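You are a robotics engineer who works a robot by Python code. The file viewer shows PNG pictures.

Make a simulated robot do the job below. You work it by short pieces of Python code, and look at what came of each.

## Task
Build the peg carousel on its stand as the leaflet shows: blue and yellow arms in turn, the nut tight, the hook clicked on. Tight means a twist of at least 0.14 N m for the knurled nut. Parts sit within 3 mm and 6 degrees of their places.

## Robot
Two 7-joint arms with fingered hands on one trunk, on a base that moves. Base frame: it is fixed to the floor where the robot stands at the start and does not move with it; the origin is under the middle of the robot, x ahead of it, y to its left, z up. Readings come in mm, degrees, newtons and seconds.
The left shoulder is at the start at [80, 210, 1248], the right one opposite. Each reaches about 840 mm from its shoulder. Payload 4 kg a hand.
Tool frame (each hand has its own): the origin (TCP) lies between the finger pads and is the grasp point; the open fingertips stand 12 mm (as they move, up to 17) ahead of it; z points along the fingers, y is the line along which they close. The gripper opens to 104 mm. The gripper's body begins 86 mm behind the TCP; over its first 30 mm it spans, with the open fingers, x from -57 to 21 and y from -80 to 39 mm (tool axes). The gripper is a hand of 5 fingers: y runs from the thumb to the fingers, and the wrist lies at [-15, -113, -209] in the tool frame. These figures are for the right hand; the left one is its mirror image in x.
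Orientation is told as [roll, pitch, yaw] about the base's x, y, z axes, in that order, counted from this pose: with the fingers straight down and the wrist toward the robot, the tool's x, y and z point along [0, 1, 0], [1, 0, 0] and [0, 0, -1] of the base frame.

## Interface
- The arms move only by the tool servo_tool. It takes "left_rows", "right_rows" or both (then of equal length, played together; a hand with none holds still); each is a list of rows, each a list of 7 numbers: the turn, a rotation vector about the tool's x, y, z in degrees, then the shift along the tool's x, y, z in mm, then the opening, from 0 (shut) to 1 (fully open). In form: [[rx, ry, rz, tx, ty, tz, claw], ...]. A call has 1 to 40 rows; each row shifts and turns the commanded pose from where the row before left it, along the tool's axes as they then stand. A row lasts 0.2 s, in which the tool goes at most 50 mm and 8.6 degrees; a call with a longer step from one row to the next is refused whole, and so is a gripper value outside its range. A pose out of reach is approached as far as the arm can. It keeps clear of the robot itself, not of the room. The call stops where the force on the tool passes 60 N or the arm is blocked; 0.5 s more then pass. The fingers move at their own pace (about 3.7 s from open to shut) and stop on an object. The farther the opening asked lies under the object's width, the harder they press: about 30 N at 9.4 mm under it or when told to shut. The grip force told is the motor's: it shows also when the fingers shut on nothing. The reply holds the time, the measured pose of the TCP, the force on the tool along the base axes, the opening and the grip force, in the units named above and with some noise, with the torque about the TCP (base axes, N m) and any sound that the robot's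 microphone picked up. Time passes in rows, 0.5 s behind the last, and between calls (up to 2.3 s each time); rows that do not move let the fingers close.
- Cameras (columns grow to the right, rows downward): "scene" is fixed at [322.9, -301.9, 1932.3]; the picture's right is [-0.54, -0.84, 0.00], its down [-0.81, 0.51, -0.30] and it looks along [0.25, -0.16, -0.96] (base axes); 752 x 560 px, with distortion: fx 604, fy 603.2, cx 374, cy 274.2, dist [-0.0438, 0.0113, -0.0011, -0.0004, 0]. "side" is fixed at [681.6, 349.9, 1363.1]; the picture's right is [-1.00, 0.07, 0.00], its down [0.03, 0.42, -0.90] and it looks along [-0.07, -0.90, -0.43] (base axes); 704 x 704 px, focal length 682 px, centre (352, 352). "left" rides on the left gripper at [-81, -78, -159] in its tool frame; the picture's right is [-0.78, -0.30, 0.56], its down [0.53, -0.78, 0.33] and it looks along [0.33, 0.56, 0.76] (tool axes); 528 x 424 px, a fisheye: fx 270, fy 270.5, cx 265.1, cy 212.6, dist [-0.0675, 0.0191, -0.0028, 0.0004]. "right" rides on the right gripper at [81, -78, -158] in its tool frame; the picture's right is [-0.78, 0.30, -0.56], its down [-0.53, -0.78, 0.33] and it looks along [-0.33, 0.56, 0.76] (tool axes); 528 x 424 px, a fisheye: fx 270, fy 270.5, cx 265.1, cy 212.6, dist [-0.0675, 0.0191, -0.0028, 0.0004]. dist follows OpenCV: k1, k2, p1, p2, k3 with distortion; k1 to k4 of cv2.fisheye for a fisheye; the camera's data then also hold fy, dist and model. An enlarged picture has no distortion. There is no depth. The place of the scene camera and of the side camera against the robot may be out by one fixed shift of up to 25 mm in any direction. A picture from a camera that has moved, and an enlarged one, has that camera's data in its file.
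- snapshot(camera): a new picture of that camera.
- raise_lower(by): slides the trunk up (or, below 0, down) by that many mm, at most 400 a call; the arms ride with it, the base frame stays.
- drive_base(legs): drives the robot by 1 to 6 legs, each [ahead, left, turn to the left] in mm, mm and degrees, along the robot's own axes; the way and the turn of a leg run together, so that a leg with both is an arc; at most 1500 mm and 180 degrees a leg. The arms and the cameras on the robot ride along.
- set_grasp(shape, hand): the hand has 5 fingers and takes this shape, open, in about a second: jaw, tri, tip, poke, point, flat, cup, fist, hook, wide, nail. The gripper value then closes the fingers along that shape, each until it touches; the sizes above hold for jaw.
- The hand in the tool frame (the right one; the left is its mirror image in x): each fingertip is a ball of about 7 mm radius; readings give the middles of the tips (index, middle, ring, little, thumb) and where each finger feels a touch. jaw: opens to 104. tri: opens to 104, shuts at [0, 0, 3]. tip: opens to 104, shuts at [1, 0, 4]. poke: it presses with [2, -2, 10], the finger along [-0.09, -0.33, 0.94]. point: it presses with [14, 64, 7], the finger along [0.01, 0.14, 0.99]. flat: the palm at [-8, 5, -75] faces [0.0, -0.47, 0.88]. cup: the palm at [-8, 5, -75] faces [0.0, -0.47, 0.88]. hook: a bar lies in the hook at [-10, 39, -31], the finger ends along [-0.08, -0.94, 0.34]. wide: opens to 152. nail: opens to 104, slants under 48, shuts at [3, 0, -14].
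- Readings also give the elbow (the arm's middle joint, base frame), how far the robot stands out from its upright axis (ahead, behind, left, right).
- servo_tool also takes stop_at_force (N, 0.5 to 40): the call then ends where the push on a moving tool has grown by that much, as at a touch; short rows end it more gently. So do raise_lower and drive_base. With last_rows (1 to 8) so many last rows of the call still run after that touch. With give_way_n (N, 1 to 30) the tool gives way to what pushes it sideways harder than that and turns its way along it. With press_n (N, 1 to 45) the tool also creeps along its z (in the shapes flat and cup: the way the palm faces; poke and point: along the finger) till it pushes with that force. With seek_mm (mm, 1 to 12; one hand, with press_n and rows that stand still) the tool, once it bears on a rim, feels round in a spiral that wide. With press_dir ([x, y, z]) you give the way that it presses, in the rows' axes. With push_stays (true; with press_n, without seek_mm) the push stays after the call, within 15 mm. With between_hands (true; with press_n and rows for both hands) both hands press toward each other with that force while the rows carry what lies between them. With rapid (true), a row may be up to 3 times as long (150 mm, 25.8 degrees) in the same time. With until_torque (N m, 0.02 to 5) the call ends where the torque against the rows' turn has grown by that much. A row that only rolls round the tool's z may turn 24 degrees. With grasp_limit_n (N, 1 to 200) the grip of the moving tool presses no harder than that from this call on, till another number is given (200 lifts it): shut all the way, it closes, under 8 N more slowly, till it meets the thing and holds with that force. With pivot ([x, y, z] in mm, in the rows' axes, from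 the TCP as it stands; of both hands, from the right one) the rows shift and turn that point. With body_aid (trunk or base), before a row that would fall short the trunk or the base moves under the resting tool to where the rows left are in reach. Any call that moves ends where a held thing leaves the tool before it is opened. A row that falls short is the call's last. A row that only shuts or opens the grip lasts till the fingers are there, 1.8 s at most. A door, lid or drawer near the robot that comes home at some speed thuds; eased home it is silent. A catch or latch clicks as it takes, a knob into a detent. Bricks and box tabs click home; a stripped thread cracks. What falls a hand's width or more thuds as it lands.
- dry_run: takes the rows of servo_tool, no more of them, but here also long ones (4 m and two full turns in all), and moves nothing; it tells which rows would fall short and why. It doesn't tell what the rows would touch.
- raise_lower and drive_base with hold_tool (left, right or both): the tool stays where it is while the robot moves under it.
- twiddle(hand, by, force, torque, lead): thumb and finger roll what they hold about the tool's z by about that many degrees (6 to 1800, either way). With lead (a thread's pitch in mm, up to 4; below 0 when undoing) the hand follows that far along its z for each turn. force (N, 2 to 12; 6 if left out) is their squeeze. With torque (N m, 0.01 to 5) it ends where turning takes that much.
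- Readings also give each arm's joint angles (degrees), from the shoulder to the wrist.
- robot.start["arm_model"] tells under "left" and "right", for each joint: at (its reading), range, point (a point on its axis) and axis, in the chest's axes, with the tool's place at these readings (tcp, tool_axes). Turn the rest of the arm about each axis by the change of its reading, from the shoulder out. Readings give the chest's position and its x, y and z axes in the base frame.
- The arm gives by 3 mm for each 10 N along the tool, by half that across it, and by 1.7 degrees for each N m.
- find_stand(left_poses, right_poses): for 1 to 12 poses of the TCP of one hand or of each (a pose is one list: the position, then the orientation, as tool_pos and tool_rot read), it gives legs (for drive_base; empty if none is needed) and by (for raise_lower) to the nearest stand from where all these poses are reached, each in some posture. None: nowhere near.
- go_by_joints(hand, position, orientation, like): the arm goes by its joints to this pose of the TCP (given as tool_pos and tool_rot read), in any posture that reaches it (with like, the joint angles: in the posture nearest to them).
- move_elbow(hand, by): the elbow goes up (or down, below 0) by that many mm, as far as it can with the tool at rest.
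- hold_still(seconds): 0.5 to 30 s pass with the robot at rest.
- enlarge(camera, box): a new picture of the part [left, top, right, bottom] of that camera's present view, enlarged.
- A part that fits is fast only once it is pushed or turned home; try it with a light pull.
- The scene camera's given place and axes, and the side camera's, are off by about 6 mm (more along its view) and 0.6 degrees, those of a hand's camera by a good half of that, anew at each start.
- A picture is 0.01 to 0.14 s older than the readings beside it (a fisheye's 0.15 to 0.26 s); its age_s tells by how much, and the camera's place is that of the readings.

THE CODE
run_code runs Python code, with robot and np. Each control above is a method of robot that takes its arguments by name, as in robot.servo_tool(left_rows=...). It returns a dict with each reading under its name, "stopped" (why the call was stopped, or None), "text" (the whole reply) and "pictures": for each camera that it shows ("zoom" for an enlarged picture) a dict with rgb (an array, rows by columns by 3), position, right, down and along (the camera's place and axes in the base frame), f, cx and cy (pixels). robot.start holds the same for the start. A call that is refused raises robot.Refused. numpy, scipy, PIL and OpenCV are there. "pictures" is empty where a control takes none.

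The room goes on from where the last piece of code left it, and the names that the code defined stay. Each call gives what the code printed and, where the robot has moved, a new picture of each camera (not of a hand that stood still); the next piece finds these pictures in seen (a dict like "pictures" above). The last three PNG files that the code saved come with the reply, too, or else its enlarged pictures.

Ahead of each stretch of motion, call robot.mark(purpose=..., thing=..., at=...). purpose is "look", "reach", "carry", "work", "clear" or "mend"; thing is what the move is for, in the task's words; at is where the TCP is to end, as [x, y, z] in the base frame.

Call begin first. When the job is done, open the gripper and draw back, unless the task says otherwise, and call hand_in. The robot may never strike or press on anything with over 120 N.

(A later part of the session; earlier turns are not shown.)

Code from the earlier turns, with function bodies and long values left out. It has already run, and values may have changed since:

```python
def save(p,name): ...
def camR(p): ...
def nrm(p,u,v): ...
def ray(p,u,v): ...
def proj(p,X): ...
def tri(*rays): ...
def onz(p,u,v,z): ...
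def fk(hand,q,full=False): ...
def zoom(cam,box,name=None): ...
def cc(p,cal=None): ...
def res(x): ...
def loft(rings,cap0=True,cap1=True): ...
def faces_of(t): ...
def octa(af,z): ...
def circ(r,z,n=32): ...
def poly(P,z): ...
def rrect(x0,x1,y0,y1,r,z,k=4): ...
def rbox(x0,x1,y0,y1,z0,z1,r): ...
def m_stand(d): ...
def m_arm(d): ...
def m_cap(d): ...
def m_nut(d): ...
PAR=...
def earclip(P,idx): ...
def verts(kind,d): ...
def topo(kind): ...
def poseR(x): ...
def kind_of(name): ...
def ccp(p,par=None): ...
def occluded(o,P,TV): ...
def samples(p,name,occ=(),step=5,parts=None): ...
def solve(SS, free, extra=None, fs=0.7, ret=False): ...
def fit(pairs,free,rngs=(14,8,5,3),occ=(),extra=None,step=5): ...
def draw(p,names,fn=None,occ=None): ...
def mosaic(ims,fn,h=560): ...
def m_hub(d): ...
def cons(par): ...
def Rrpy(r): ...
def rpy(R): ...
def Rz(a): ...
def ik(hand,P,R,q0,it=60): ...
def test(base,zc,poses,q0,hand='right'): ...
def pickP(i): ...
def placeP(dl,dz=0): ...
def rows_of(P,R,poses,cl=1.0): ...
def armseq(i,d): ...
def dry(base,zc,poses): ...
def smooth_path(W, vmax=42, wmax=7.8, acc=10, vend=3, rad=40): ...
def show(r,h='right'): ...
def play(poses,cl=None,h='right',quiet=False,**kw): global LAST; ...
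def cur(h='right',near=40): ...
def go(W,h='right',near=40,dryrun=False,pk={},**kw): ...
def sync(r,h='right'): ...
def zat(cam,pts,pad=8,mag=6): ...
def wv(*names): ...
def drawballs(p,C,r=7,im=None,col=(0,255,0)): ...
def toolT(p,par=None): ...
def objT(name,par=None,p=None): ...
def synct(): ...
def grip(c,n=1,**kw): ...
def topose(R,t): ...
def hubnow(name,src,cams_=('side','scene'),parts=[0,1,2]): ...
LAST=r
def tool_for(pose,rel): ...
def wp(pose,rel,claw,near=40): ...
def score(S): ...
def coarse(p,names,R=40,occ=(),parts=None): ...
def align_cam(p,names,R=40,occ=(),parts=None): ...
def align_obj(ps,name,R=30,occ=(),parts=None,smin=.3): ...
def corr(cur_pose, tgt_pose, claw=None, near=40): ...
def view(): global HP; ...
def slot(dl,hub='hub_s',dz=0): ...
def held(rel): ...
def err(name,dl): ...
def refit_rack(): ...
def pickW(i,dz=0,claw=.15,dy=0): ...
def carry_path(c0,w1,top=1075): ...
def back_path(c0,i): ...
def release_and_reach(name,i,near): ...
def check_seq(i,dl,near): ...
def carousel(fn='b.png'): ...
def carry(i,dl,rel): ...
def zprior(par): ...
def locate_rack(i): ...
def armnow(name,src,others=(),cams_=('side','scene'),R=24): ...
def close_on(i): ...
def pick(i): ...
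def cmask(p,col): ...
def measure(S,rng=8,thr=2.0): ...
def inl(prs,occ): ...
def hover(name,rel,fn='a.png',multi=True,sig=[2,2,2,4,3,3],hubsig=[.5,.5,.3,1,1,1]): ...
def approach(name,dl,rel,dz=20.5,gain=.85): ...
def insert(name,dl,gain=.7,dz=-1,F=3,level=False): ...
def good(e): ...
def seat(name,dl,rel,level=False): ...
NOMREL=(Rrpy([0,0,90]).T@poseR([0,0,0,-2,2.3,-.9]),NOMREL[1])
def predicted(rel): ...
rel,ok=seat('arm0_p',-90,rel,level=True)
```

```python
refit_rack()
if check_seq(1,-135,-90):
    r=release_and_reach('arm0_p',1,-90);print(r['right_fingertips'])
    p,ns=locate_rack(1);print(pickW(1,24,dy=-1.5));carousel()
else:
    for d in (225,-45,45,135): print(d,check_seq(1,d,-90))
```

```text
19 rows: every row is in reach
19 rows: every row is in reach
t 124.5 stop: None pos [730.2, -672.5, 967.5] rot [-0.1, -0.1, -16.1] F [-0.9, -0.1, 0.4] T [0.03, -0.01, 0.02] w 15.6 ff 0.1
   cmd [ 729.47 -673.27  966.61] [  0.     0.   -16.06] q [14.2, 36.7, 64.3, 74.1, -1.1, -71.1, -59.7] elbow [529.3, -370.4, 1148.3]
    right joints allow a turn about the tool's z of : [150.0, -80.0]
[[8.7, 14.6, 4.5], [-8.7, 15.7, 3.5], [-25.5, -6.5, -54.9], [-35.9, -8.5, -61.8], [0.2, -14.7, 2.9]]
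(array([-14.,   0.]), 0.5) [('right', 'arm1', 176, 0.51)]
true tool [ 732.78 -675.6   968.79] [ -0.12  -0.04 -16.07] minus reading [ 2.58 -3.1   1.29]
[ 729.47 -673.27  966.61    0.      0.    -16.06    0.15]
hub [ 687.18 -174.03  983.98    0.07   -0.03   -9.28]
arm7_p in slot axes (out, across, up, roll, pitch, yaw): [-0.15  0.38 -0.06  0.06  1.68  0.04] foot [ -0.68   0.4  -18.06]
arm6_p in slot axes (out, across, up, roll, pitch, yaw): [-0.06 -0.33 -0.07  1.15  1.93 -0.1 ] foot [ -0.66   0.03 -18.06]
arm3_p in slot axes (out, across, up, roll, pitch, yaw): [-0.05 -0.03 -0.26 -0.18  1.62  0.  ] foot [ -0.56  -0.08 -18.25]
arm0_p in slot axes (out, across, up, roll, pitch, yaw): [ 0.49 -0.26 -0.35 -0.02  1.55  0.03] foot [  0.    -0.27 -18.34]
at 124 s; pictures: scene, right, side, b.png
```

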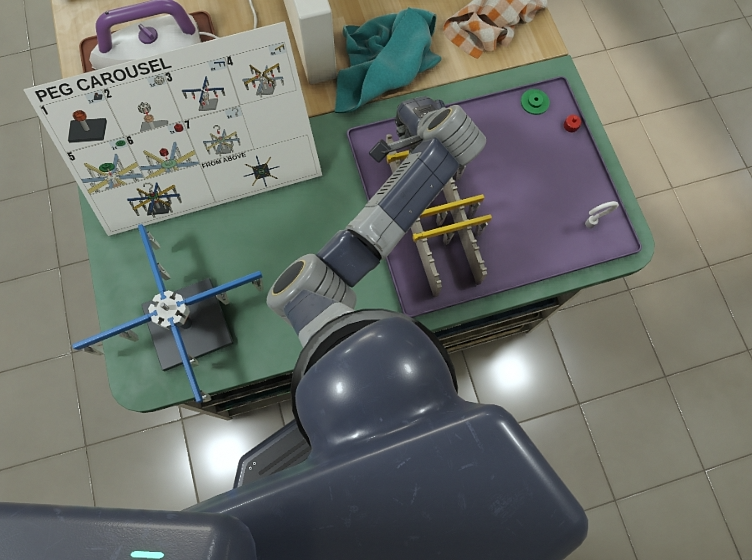

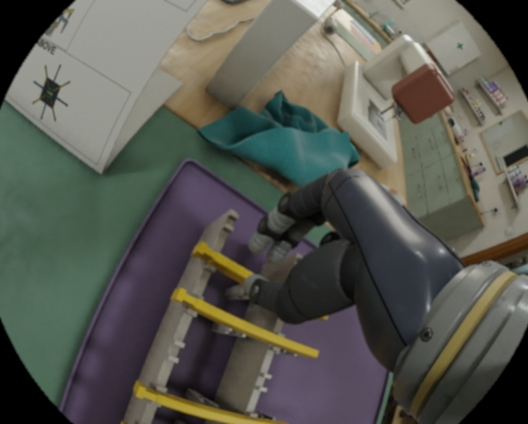

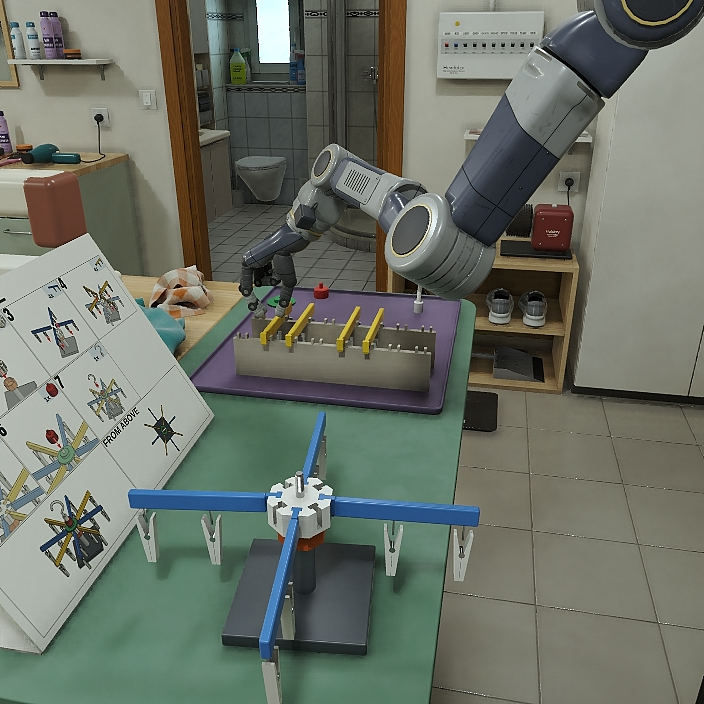

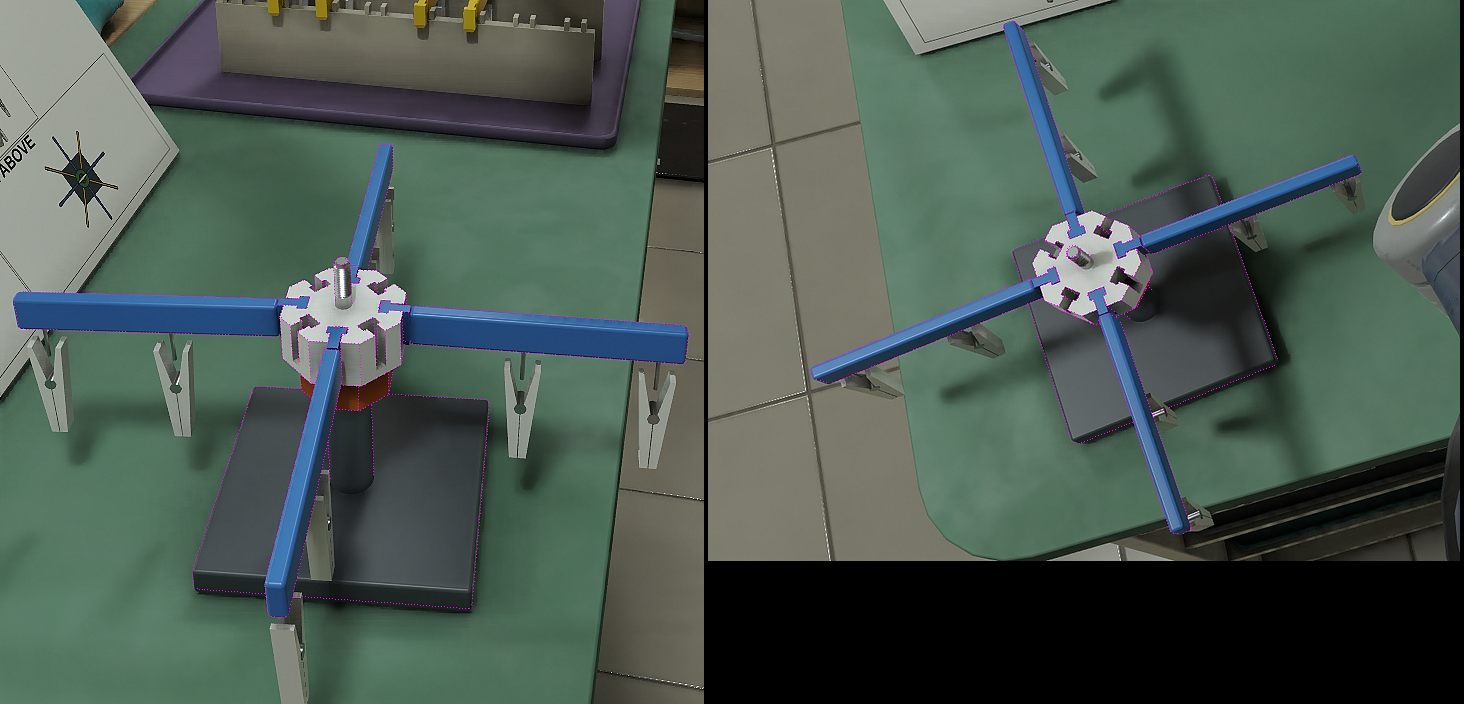

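```python
p,ns=locate_rack(1)
R_,t_=toolT(HP);tips=np.array(LAST['right_fingertips'])@R_.T+t_
c=zat('side',np.r_[tips,wv('arm1')],10)
mosaic([drawballs(p,tips,im=draw(p,ns)),drawballs(c,tips,im=draw(c,['arm1','arm2']))],'a.png')
```

```text
(array([-14.,   0.]), 0.49) [('right', 'arm1', 176, 0.52)]
true tool [ 732.78 -675.6   968.79] [ -0.12  -0.04 -16.07] minus reading [ 2.58 -3.1   1.29]
at 124 s; pictures: a.png
```

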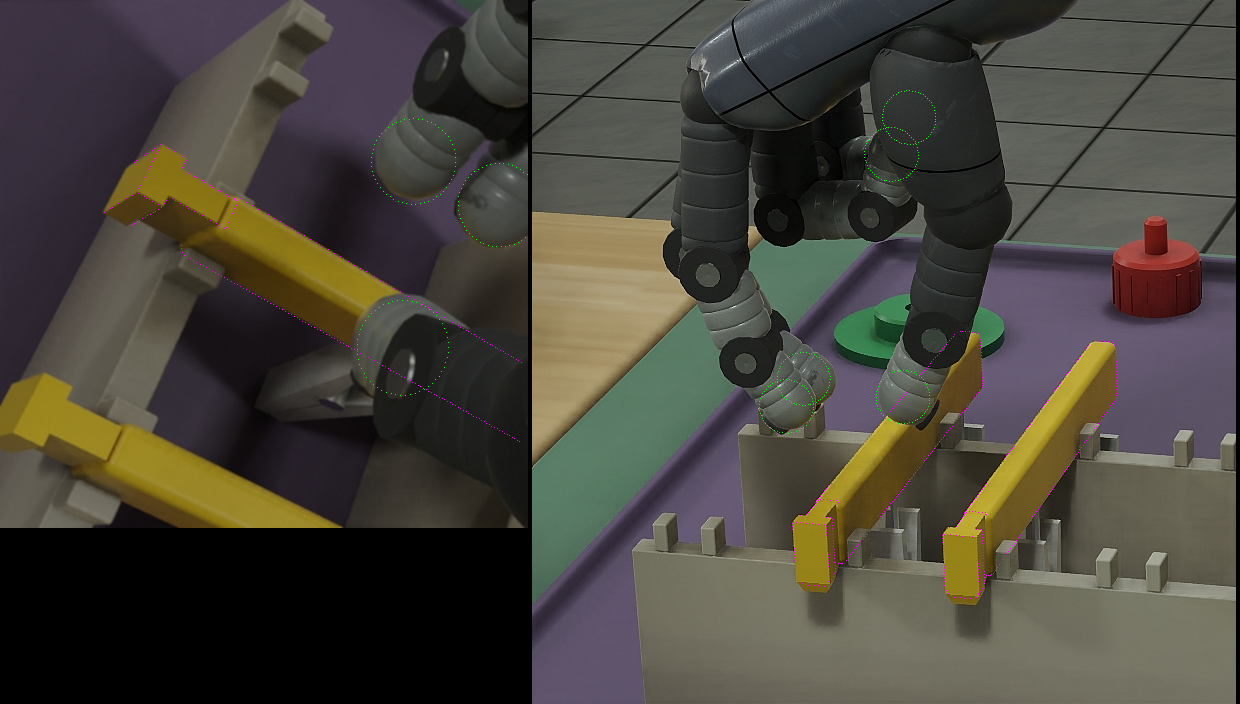

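```python
ok,rel=pick(1);print(ok)
if ok: rel=carry(1,-135,predicted(rel))
```

```text
t 125.7 stop: None pos [726.6, -670.0, 941.1] rot [-0.1, -0.1, -16.1] F [0.1, -0.1, 0.6] T [0.02, -0.01, 0.02] w 15.6 ff 0.1
   cmd [ 730.91 -673.69  942.61] [  0.     0.   -16.06] q [13.8, 35.2, 66.1, 71.2, 0.3, -67.3, -61.6] elbow [520.3, -368.2, 1145.1]
    right joints allow a turn about the tool's z of : [140.0, -80.0]
(array([-14.,   2.]), 0.5) [('right', 'arm1', 204, 0.31)]
true tool [ 729.7  -672.99  942.42] [ -0.14  -0.16 -16.02] minus reading [ 3.1  -2.99  1.32]
 want [ 730.91 -673.69  942.61    0.      0.    -16.06    0.15]
t 128.0 stop: None pos [729.2, -670.2, 942.2] rot [-0.1, -0.1, -16.1] F [0.5, 0.1, 0.1] T [0.03, 0.02, 0.0] w 3.5 ff 9.7
   cmd [ 730.67 -673.55  942.57] [ -0.14  -0.16 -16.02] q [14.0, 35.5, 65.9, 70.8, 0.1, -67.1, -61.5] elbow [524.1, -372.0, 1148.9]
    right_mean force : [0.37, 0.58, 0.03]
    right_touch : [[8.8, 5.5, 4.4], [-8.1, 4.9, 4.9], None, None, [-0.2, -4.0, 3.1]]
    right joints allow a turn about the tool's z of : [140.0, -80.0]
[[8.2, 9.0, 3.9], [-8.1, 10.0, 3.9], [-25.5, -5.0, -64.7], [-36.5, -6.0, -70.8], [0.1, -8.8, 2.4]]
(array([ 0., -8.]), 0.41) [('side', 'arm1_g', 124, 0.68), ('scene', 'arm1_g', 14, 0.26), ('right', 'arm1_g', 163, 0.18)] 
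 pose [ 742.24 -635.34  947.33   -1.16    0.16 -106.14]
 in hand [38.37  1.55 -4.49] [-1.26  0.27 -0.07]
true tool [ 730.13 -671.8   942.91] [ -0.11  -0.1  -16.07] minus reading [ 0.93 -1.6   0.71]
True
25 rows: every row is in reach
t 133.5 stop: None pos [649.6, -126.6, 1004.4] rot [-2.3, -1.8, -143.1] F [0.3, -0.4, 0.1] T [-0.03, 0.0, 0.01] w 3.5 ff 10.1
   cmd [ 652.9  -127.43 1005.07] [  -2.36   -1.89 -143.34] q [-61.1, 74.2, 105.5, 50.8, -101.5, -104.2, 154.4] elbow [461.8, -83.1, 1322.6]
    right_touch : [[8.6, 4.4, 3.6], [-8.4, 4.5, 4.2], None, None, [0.2, -2.8, 3.6]]
    right joints allow a turn about the tool's z of : [20.0, -250.0]
[[8.2, 9.0, 3.9], [-8.1, 10.0, 3.9], [-25.8, -4.7, -65.0], [-36.5, -6.0, -70.8], [0.1, -8.8, 2.4]]
[360, 360, 360, 360, 360, 360, 360, 245, 224, 154, 149, 148, 148, 96, 90, 82, 76, 74, 74, 71, 56]
[(133, 0.33), (74, 0.33), (231, 0.11), (152, 0.23), (112, 0.12), (642, 0.13), (733, 0.11), (367, 0.09), (234, 0.37)] 
 pose [ 673.38 -157.47 1009.25   -0.3    -1.15  127.31] sd [0.09 0.06 0.11 0.18 0.07 0.05] 
 hub [ 687.18 -174.09  983.93    0.03   -0.02   -9.31]
 in hand [38.52  0.84 -5.96] [-2.16  1.1   0.49]
true tool [ 650.69 -126.07 1004.77] [  -2.24   -1.88 -143.12] minus reading [1.09 0.53 0.37]
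 in slot axes (out, across, up, roll, pitch, yaw): [ 2.3   1.49 25.32 -0.26 -1.14  1.62] foot [2.66 1.42 7.33]
at 133 s; pictures: scene, right, side, a.png
```

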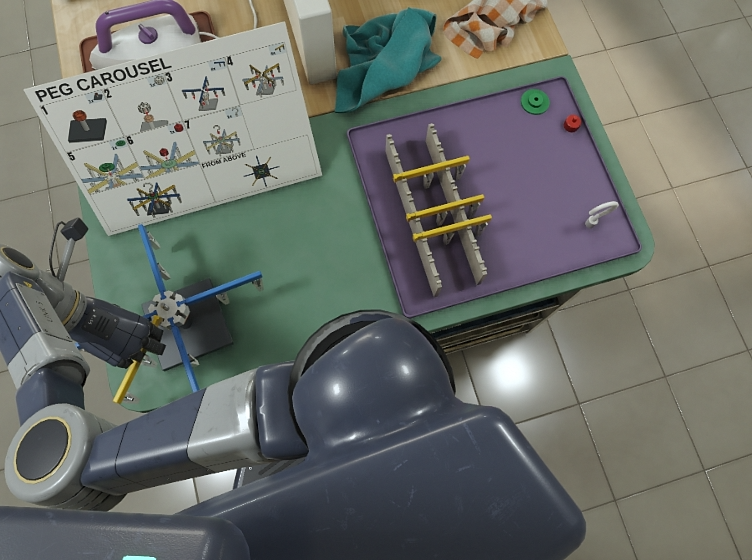

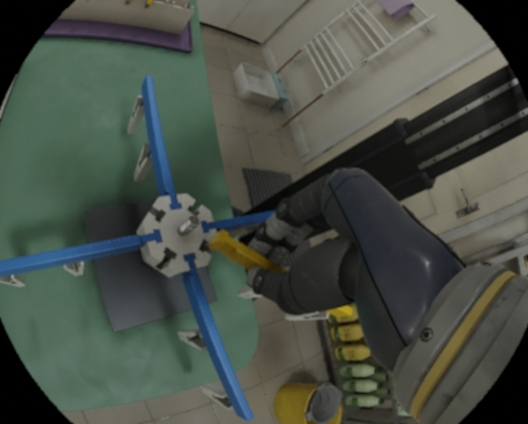

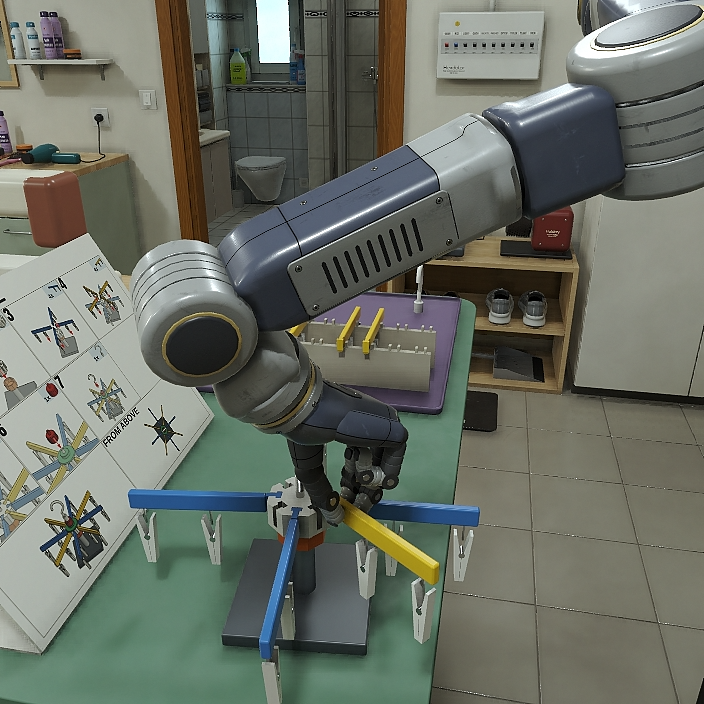

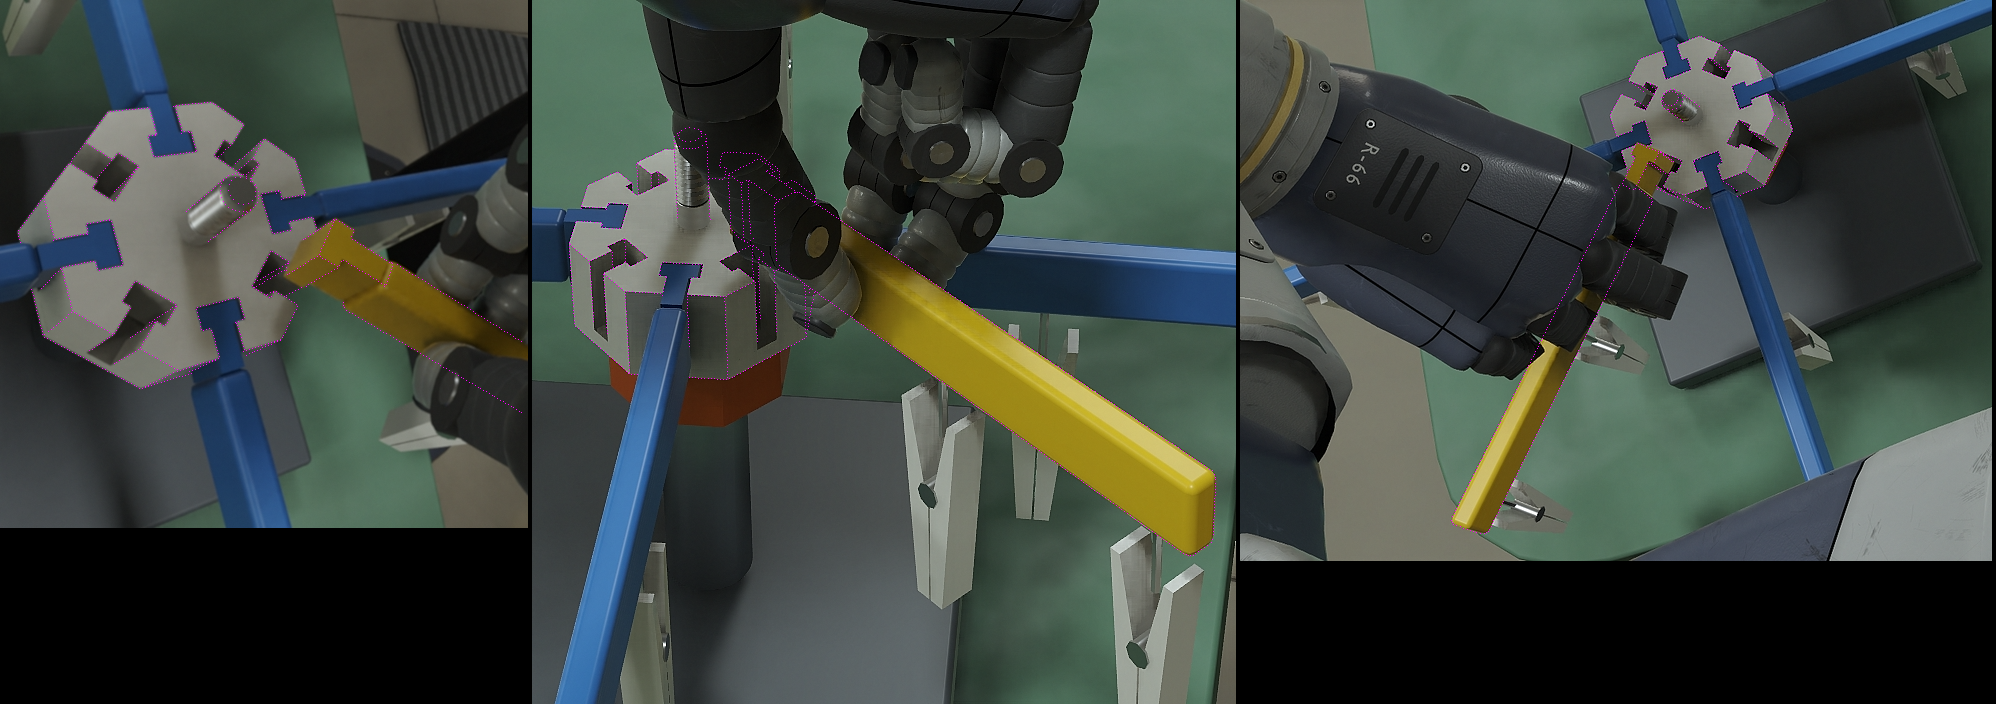

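```python
rel,ok=seat('arm1_p',-135,rel);print(ok)
```

```text
t 134.7 stop: None pos [651.7, -127.7, 999.1] rot [-1.2, -2.1, -144.5] F [0.1, -0.5, -0.7] T [0.03, 0.02, 0.05] w 3.5 ff 9.6
   cmd [ 653.8  -126.38  999.18] [  -1.09   -2.13 -144.78] q [-59.8, 73.6, 105.2, 48.7, -101.3, -104.4, 156.9] elbow [465.5, -87.2, 1321.1]
    right_touch : [[7.7, 4.1, 4.0], [-7.8, 4.2, 3.3], None, None, [0.8, -3.1, 2.8]]
    right joints allow a turn about the tool's z of : [20.0, -260.0]
[413, 413]
[(136, 0.34), (75, 0.18), (231, 0.13), (158, 0.12), (133, 0.28), (683, 0.14), (686, 0.11), (362, 0.11), (235, 0.13)] 
 pose [ 677.18 -159.35 1006.56   -0.06   -0.04  125.95] sd [0.08 0.06 0.1  0.16 0.06 0.04] 
 hub [ 687.18 -174.08  983.94    0.05   -0.04   -9.29]
 in hand [38.63  0.66 -6.42] [-2.16  1.17  0.51]
true tool [ 655.07 -127.53 1000.93] [  -1.19   -2.11 -144.54] minus reading [3.37 0.17 1.83]
 in slot axes (out, across, up, roll, pitch, yaw): [-1.45 -0.5  22.62  0.01 -0.03  0.24] foot [-1.45 -0.5   4.62]
NOT INSERTED
False
at 135 s; pictures: scene, right, side, a.png
```

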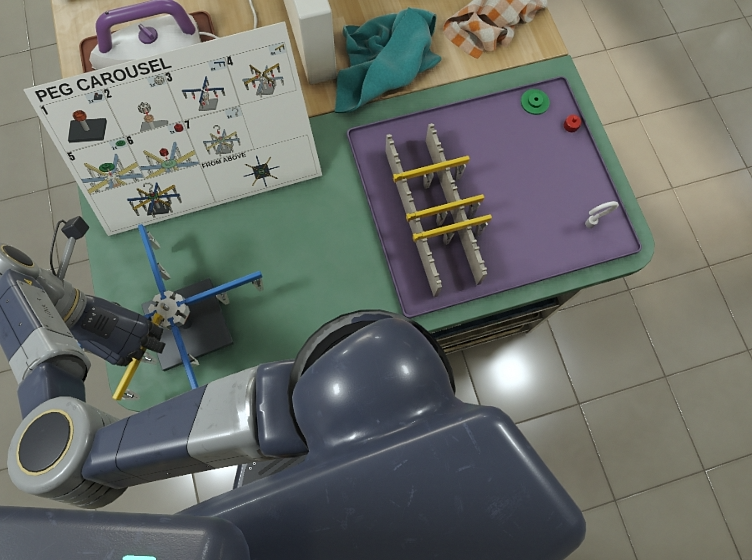

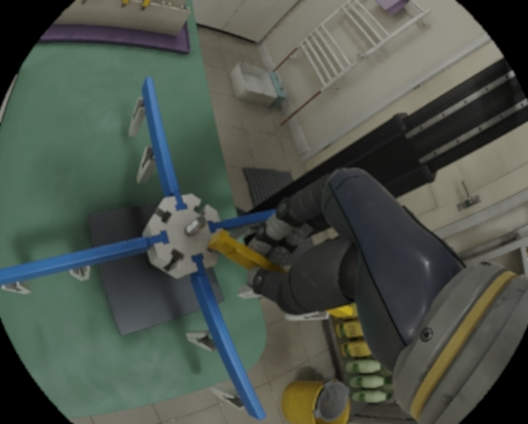

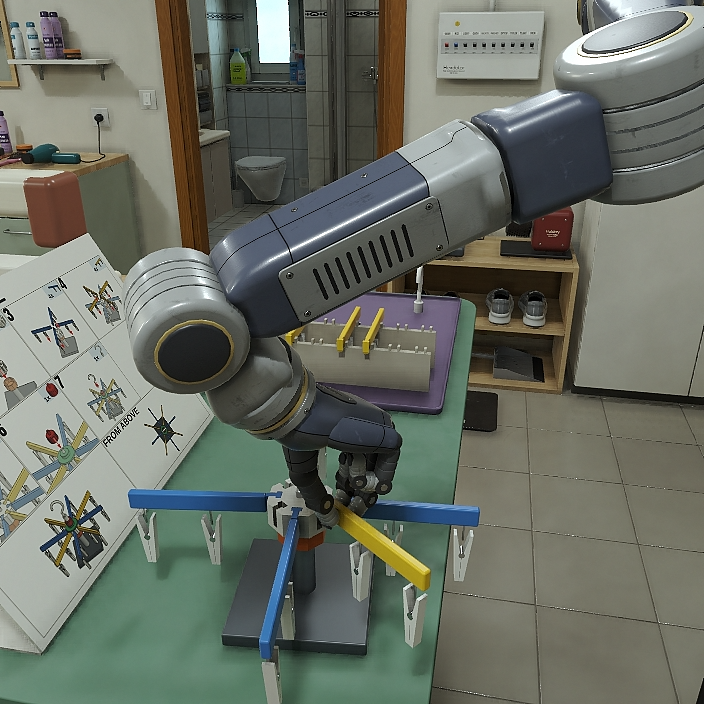

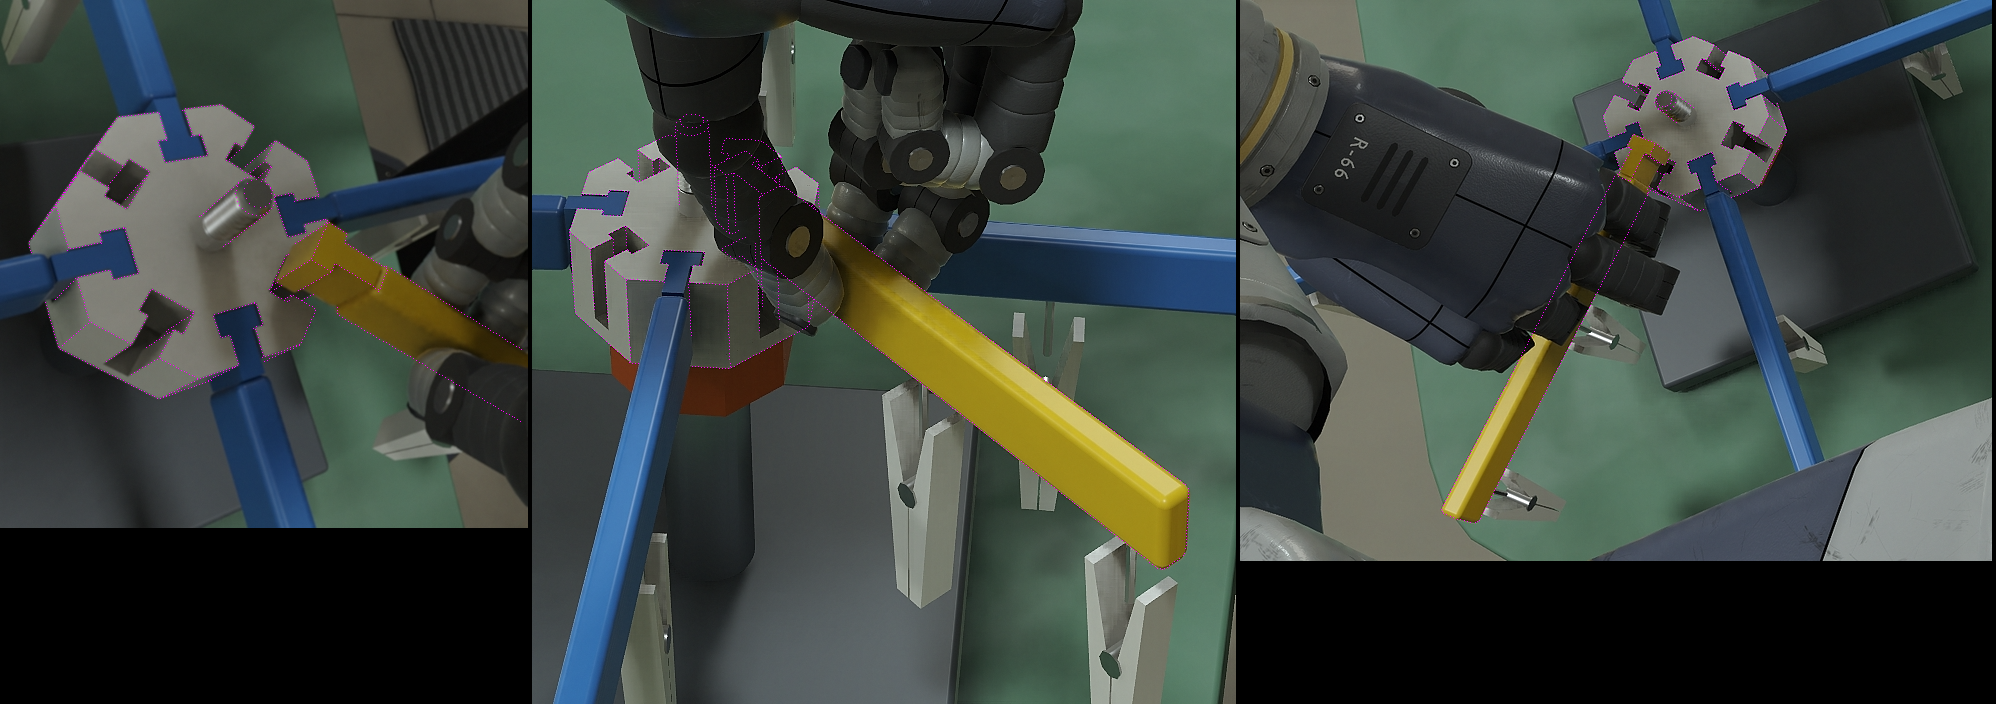

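```python
def seat(name,dl,rel,level=False,gain=.75,dz=20.5):
    rel,e=approach(name,dl,rel,dz,gain)
    if not good(e) or LAST['stopped']: print('NOT INSERTED');return rel,False
    r=insert(name,dl,gain=.55,level=level);print(r['right_fingertips'])
    if level and not r['stopped']: PAR['hub_s']=PAR['hub_L'].copy()
    rel=hover(name,rel,hubsig=[1,1,.5,2,2,1]);e=err(name,dl)
    return rel,bool(abs(e[2])<1)
rel,ok=seat('arm1_p',-135,rel,gain=.55,dz=20.3);print(ok)
```

```text
t 135.6 stop: None pos [650.9, -126.7, 996.7] rot [-1.1, -2.3, -145.0] F [0.9, 0.2, -0.3] T [-0.02, -0.02, 0.0] w 3.5 ff 9.9
   cmd [ 654.51 -126.95  998.59] [  -1.16   -2.1  -144.78] q [-59.7, 73.2, 105.4, 48.3, -100.9, -104.2, 157.6] elbow [466.8, -86.6, 1318.9]
    right_touch : [[8.7, 4.0, 4.4], [-8.0, 4.5, 4.5], None, None, [-0.3, -3.6, 3.3]]
    right joints allow a turn about the tool's z of : [20.0, -260.0]
[386, 386]
[(136, 0.36), (75, 0.26), (232, 0.13), (155, 0.11), (130, 0.31), (687, 0.16), (699, 0.11), (357, 0.09), (231, 0.17)] 
 pose [ 675.44 -159.3  1003.16    0.04   -0.02  125.49] sd [0.08 0.06 0.1  0.16 0.06 0.04] 
 hub [ 687.17 -174.1   983.93    0.05   -0.04   -9.28]
 in hand [38.56  0.79 -6.37] [-2.13  1.18  0.49]
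true tool [ 653.71 -127.29  997.56] [  -1.19   -2.18 -144.97] minus reading [ 2.81 -0.59  0.86]
 in slot axes (out, across, up, roll, pitch, yaw): [-0.38  0.87 19.23  0.11 -0.01 -0.23] foot [-0.38  0.9   1.23]
t 137.7 stop: None pos [652.5, -126.2, 976.4] rot [-1.1, -2.3, -145.0] F [-0.2, 0.6, -0.1] T [0.0, -0.02, -0.01] w 3.1 ff 10.1
   cmd [ 653.87 -126.91  977.33] [  -1.17   -2.08 -144.75] q [-58.0, 70.9, 105.5, 44.5, -99.5, -102.9, 159.7] elbow [471.9, -97.1, 1303.5]
    right_touch : [[9.8, 4.7, 3.8], [-7.7, 5.8, 4.0], None, None, [0.2, -2.9, 2.5]]
    right joints allow a turn about the tool's z of : [10.0, -270.0]
[[9.5, 8.9, 4.5], [-8.1, 10.0, 3.9], [-24.9, -4.0, -65.1], [-36.5, -6.0, -70.8], [0.1, -8.8, 2.4]]
[300, 299, 299, 299, 299, 299, 299, 299, 298, 240, 240, 239, 204, 193, 130, 114, 77, 74, 61, 47, 38]
[(108, 1.56), (17, 1.5), (243, 0.11), (134, 0.14), (142, 0.1), (803, 0.13), (658, 0.13), (376, 0.09), (237, 0.11)] 
 pose [ 676.3  -158.08  983.63   -0.25    0.38  125.42] sd [0.1  0.08 0.14 0.17 0.08 0.06] 
 hub [ 687.19 -174.02  983.93    0.02   -0.03   -9.59]
 in hand [39.    0.55 -5.94] [-2.46  1.59  0.46]
true tool [ 654.16 -125.83  978.48] [  -1.19   -2.22 -145.02] minus reading [1.66 0.37 2.08]
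 in slot axes (out, across, up, roll, pitch, yaw): [ 0.05 -0.36 -0.3  -0.21  0.38  0.01] foot [ -0.06  -0.42 -18.3 ]
True
at 138 s; pictures: scene, right, side, a.png
```

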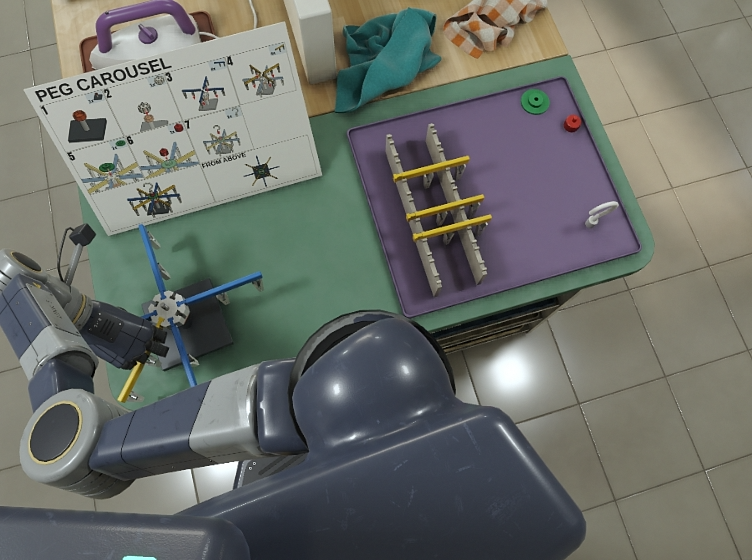

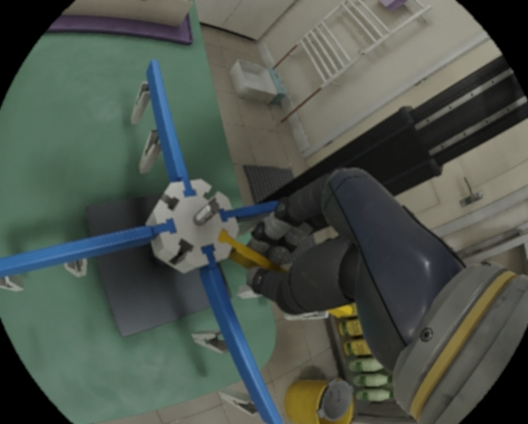

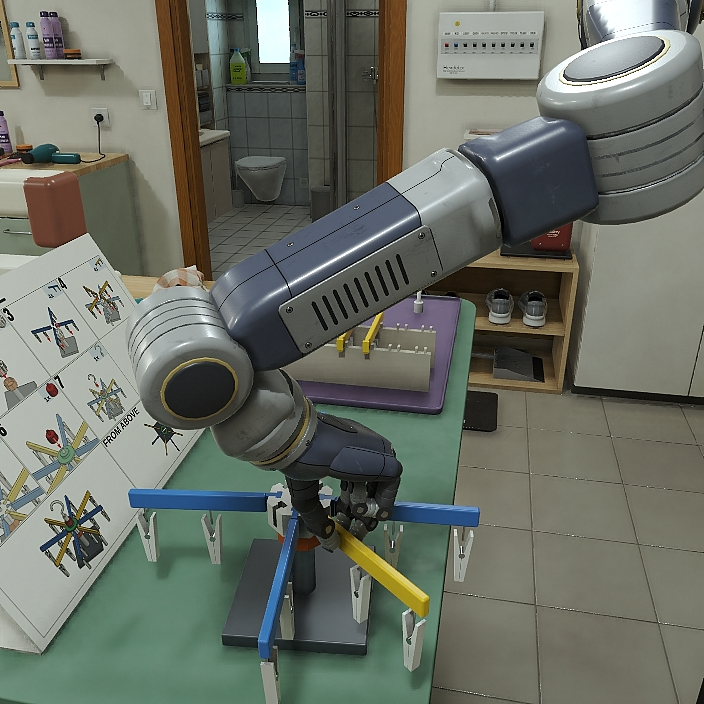

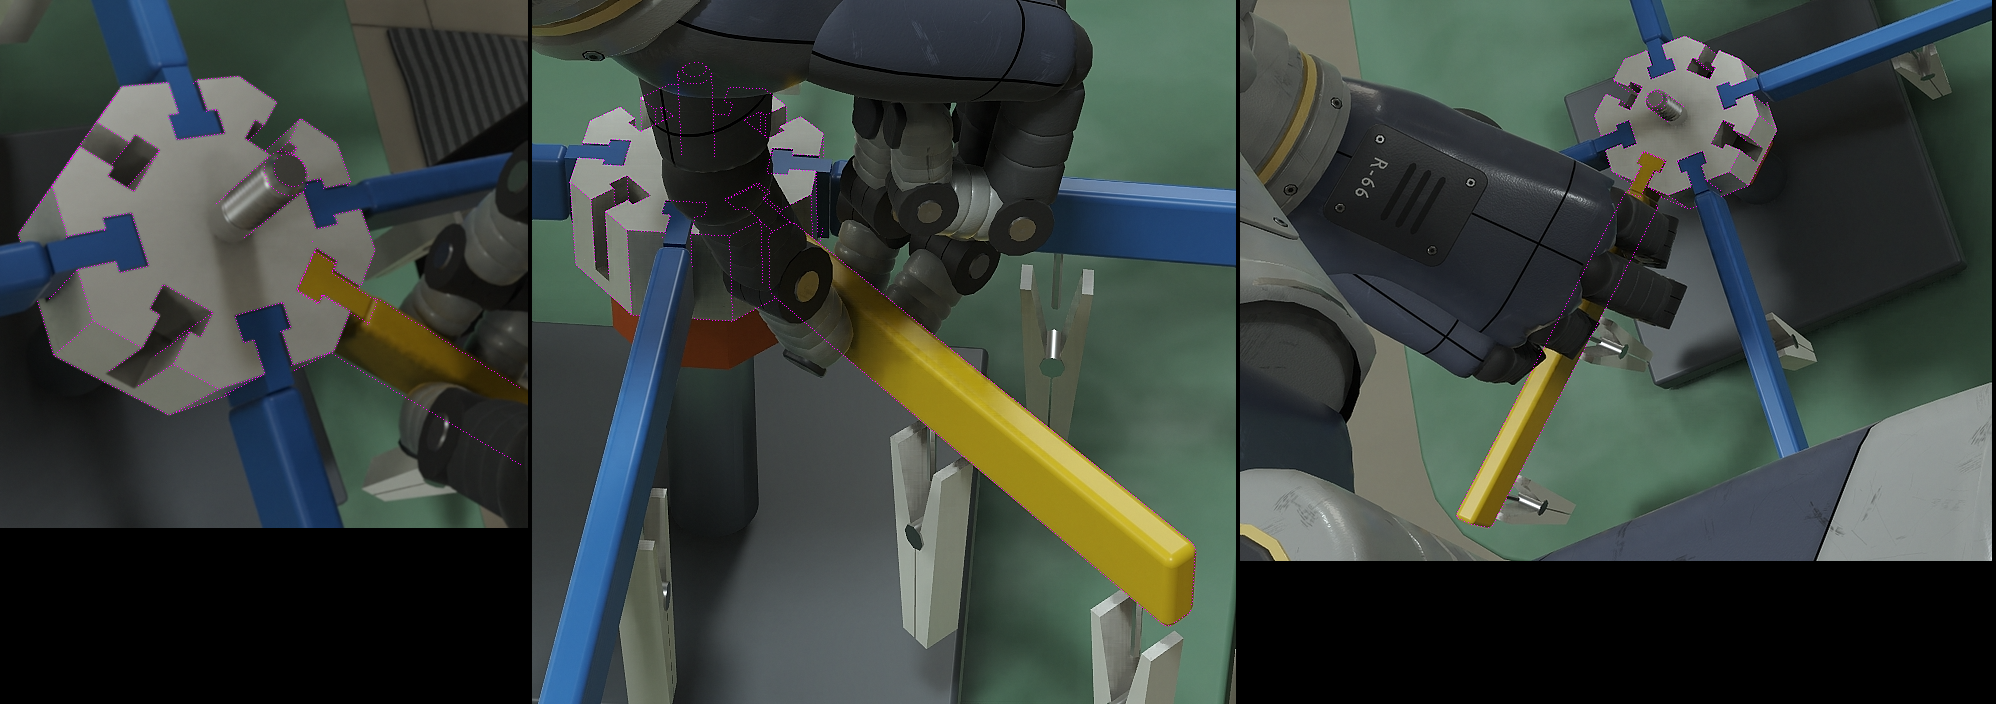

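```python
refit_rack()
NOMREL=(Rrpy([0,0,90]).T@poseR([0,0,0,-1.9,1.8,-.5]),NOMREL[1])
if check_seq(2,45,-135):
    r=release_and_reach('arm1_p',2,-135);print(r['right_fingertips'])
    p,ns=locate_rack(2);print(pickW(2,24,dy=-1.5));carousel()
else:
    for d in (-45,135): print(d,check_seq(2,d,-135))
```

```text
18 rows: every row is in reach
23 rows: every row is in reach
t 144.1 stop: None pos [692.5, -663.4, 962.5] rot [0.3, 0.0, -15.9] F [0.0, -0.3, -0.3] T [-0.03, 0.04, 0.01] w 14.7 ff 0.1
   cmd [ 691.04 -662.21  966.6 ] [  0.     0.   -16.07] q [7.8, 38.4, 79.5, 80.7, -3.0, -74.4, -69.6] elbow [539.0, -348.8, 1158.4]
    right joints allow a turn about the tool's z of : [180.0, -110.0]
[[8.8, 15.3, 4.4], [-7.5, 15.4, 3.9], [-25.6, -7.5, -56.9], [-36.3, -8.0, -61.9], [-0.4, -14.2, 2.7]]
(array([ 0., -4.]), 0.52) [('right', 'arm2', 191, 0.16)]
true tool [ 693.77 -664.5   963.75] [  0.23  -0.08 -15.83] minus reading [ 1.27 -1.1   1.25]
[ 691.04 -662.21  966.6     0.      0.    -16.07    0.15]
hub [ 687.17 -173.96  983.99    0.     -0.1    -9.56]
arm7_p in slot axes (out, across, up, roll, pitch, yaw): [-0.13  0.38 -0.07  0.07  1.69  0.04] foot [ -0.66   0.4  -18.07]
arm6_p in slot axes (out, across, up, roll, pitch, yaw): [-0.15 -0.3  -0.13  0.66  2.1  -0.15] foot [ -0.81  -0.09 -18.12]
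arm3_p in slot axes (out, across, up, roll, pitch, yaw): [-0.06 -0.04 -0.25 -0.18  1.63  0.01] foot [ -0.58  -0.09 -18.25]
arm0_p in slot axes (out, across, up, roll, pitch, yaw): [ 0.52 -0.18 -0.21 -0.39  1.69  0.06] foot [ -0.01  -0.3  -18.2 ]
arm1_p in slot axes (out, across, up, roll, pitch, yaw): [-0.26 -0.37 -0.18 -0.56  1.66  0.11] foot [ -0.78  -0.55 -18.18]
at 144 s; pictures: scene, right, side, b.png
```

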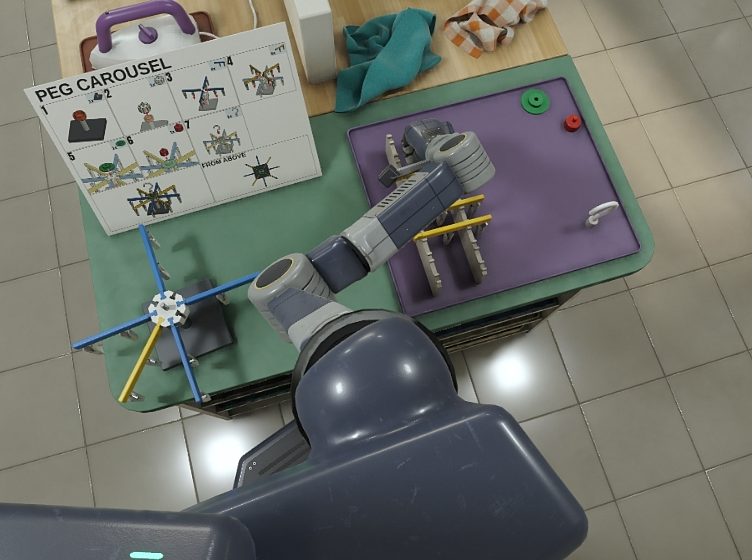

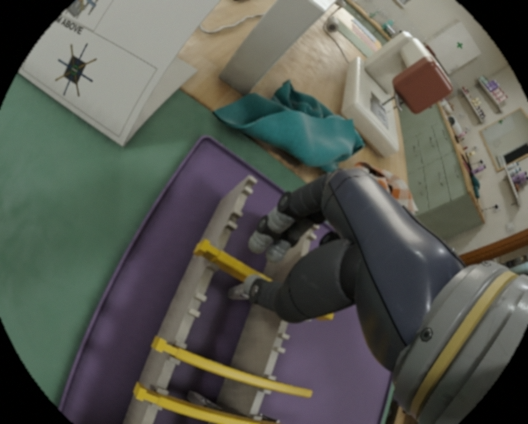

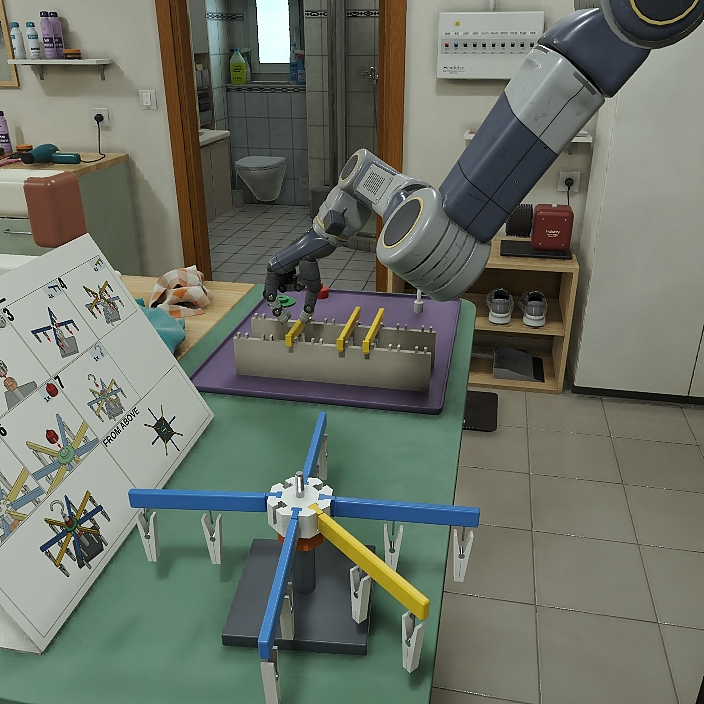

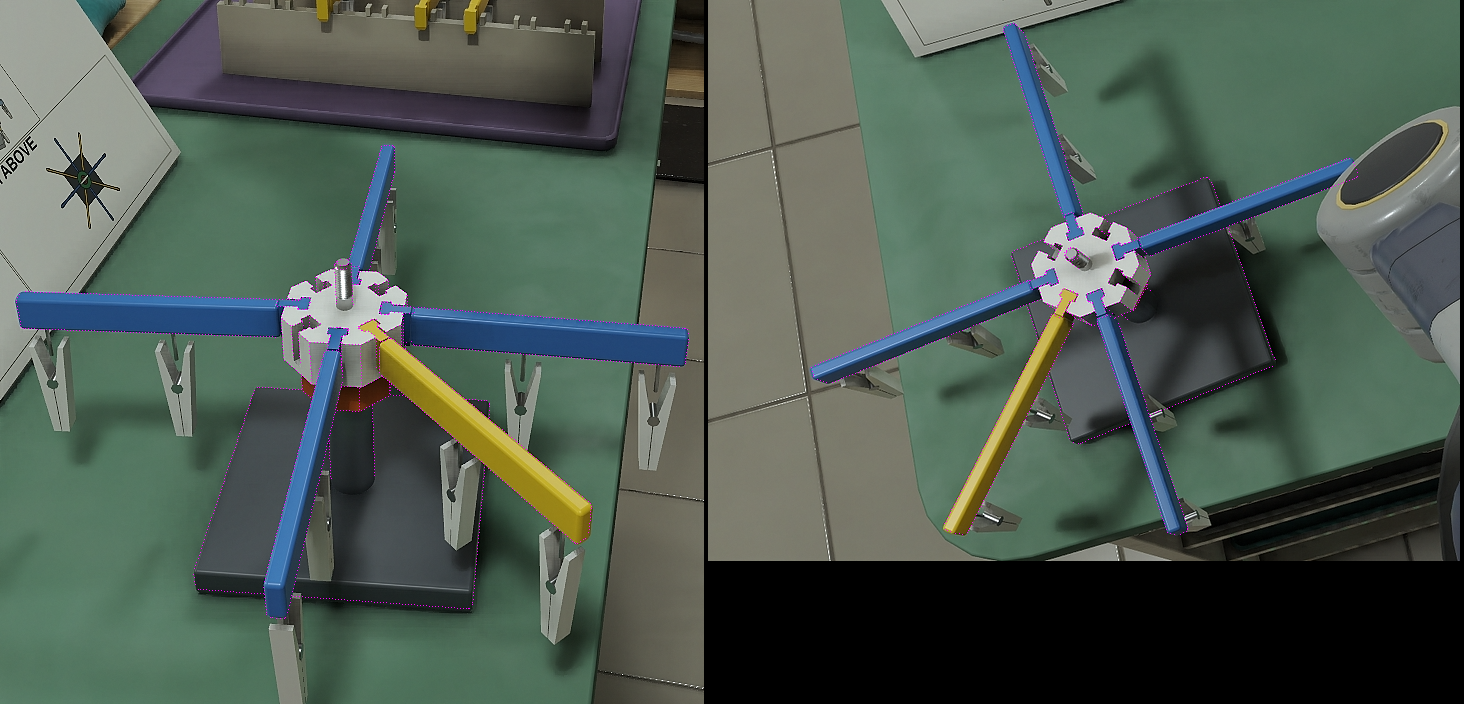

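```python
ok,rel=pick(2);print(ok)
if ok: rel=carry(2,45,predicted(rel))
```

```text
t 145.6 stop: None pos [689.6, -660.6, 941.7] rot [0.2, 0.0, -15.9] F [-0.3, 0.5, -0.1] T [0.01, -0.04, 0.03] w 14.7 ff 0.1
   cmd [ 692.49 -662.63  942.6 ] [  0.     0.   -16.07] q [7.5, 36.5, 80.4, 78.4, -1.1, -71.5, -70.4] elbow [530.1, -346.8, 1155.4]
    right joints allow a turn about the tool's z of : [170.0, -100.0]
(array([-2., -6.]), 0.52) [('right', 'arm2', 203, 0.18)]
true tool [ 690.66 -662.1   942.86] [  0.04  -0.1  -15.96] minus reading [ 1.06 -1.5   1.16]
 want [ 692.49 -662.63  942.6     0.      0.    -16.07    0.15]
t 147.5 stop: None pos [691.3, -660.5, 941.9] rot [0.2, 0.0, -16.0] F [0.7, -0.3, 0.3] T [-0.02, -0.03, 0.0] w 3.5 ff 9.8
   cmd [ 692.12 -662.52  942.65] [  0.04  -0.1  -15.96] q [7.4, 36.5, 80.3, 78.2, -1.2, -71.2, -70.3] elbow [530.8, -347.0, 1154.2]
    right_mean force : [0.21, -0.02, 0.16]
    right_touch : [[9.2, 3.7, 4.4], [-8.3, 3.5, 4.2], None, None, [0.0, -3.6, 2.8]]
    right joints allow a turn about the tool's z of : [170.0, -100.0]
[[8.5, 8.6, 3.6], [-7.6, 7.9, 4.1], [-24.9, -6.5, -64.5], [-37.7, -6.2, -69.6], [-0.2, -10.2, 2.7]]
(array([-2., -8.]), 0.41) [('side', 'arm2_g', 115, 0.14), ('scene', 'arm2_g', 34, 0.12), ('right', 'arm2_g', 167, 0.14)] 
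 pose [ 703.35 -623.83  947.13   -0.88   -0.03 -106.11]
 in hand [39.67  0.67 -4.51] [-1.06 -0.04 -0.08]
true tool [ 691.77 -661.78  942.6 ] [  0.02  -0.18 -16.02] minus reading [ 0.47 -1.28  0.7 ]
True
21 rows: every row is in reach
t 152.2 stop: None pos [721.8, -218.8, 1003.7] rot [-1.7, -2.0, 35.9] F [0.5, -0.1, -0.4] T [-0.02, 0.01, 0.0] w 3.9 ff 10.3
   cmd [ 721.69 -221.91 1004.81] [-1.89 -1.95 35.97] q [-79.7, 29.1, 93.1, 104.4, 0.5, -75.8, -53.9] elbow [351.8, -209.9, 1135.0]
    right_touch : [[8.4, 4.1, 3.2], [-7.8, 4.0, 4.1], None, None, [-0.2, -3.6, 3.0]]
    right joints allow a turn about the tool's z of : [210.0, -70.0]
[[8.5, 8.6, 3.6], [-7.6, 7.9, 4.1], [-25.5, -4.0, -65.8], [-37.7, -6.2, -69.6], [-0.2, -10.2, 2.7]]
[326, 326, 326, 326, 326, 326, 326, 326, 326, 326, 326, 292, 149, 149, 149, 142, 142, 133, 96, 78, 73]
[(128, 0.17), (80, 0.12), (189, 0.19), (89, 0.19), (202, 0.14), (613, 0.15), (888, 0.11), (273, 0.2), (218, 0.44)] 
 pose [ 701.   -188.42 1010.73    1.38    0.15  -54.79] sd [0.03 0.06 0.05 0.18 0.05 0.03] 
 hub [ 687.17 -174.03  983.93    0.     -0.1    -9.55]
 in hand [39.88  0.47 -7.09] [-0.62  1.84 -0.73]
true tool [ 724.31 -221.01 1004.81] [-1.71 -1.98 35.95] minus reading [ 2.51 -2.21  1.11]
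 in slot axes (out, across, up, roll, pitch, yaw): [ 0.52  2.95 26.77  1.3   0.23 -0.24] foot [0.45 3.36 8.78]
at 152 s; pictures: scene, right, side, a.png
```

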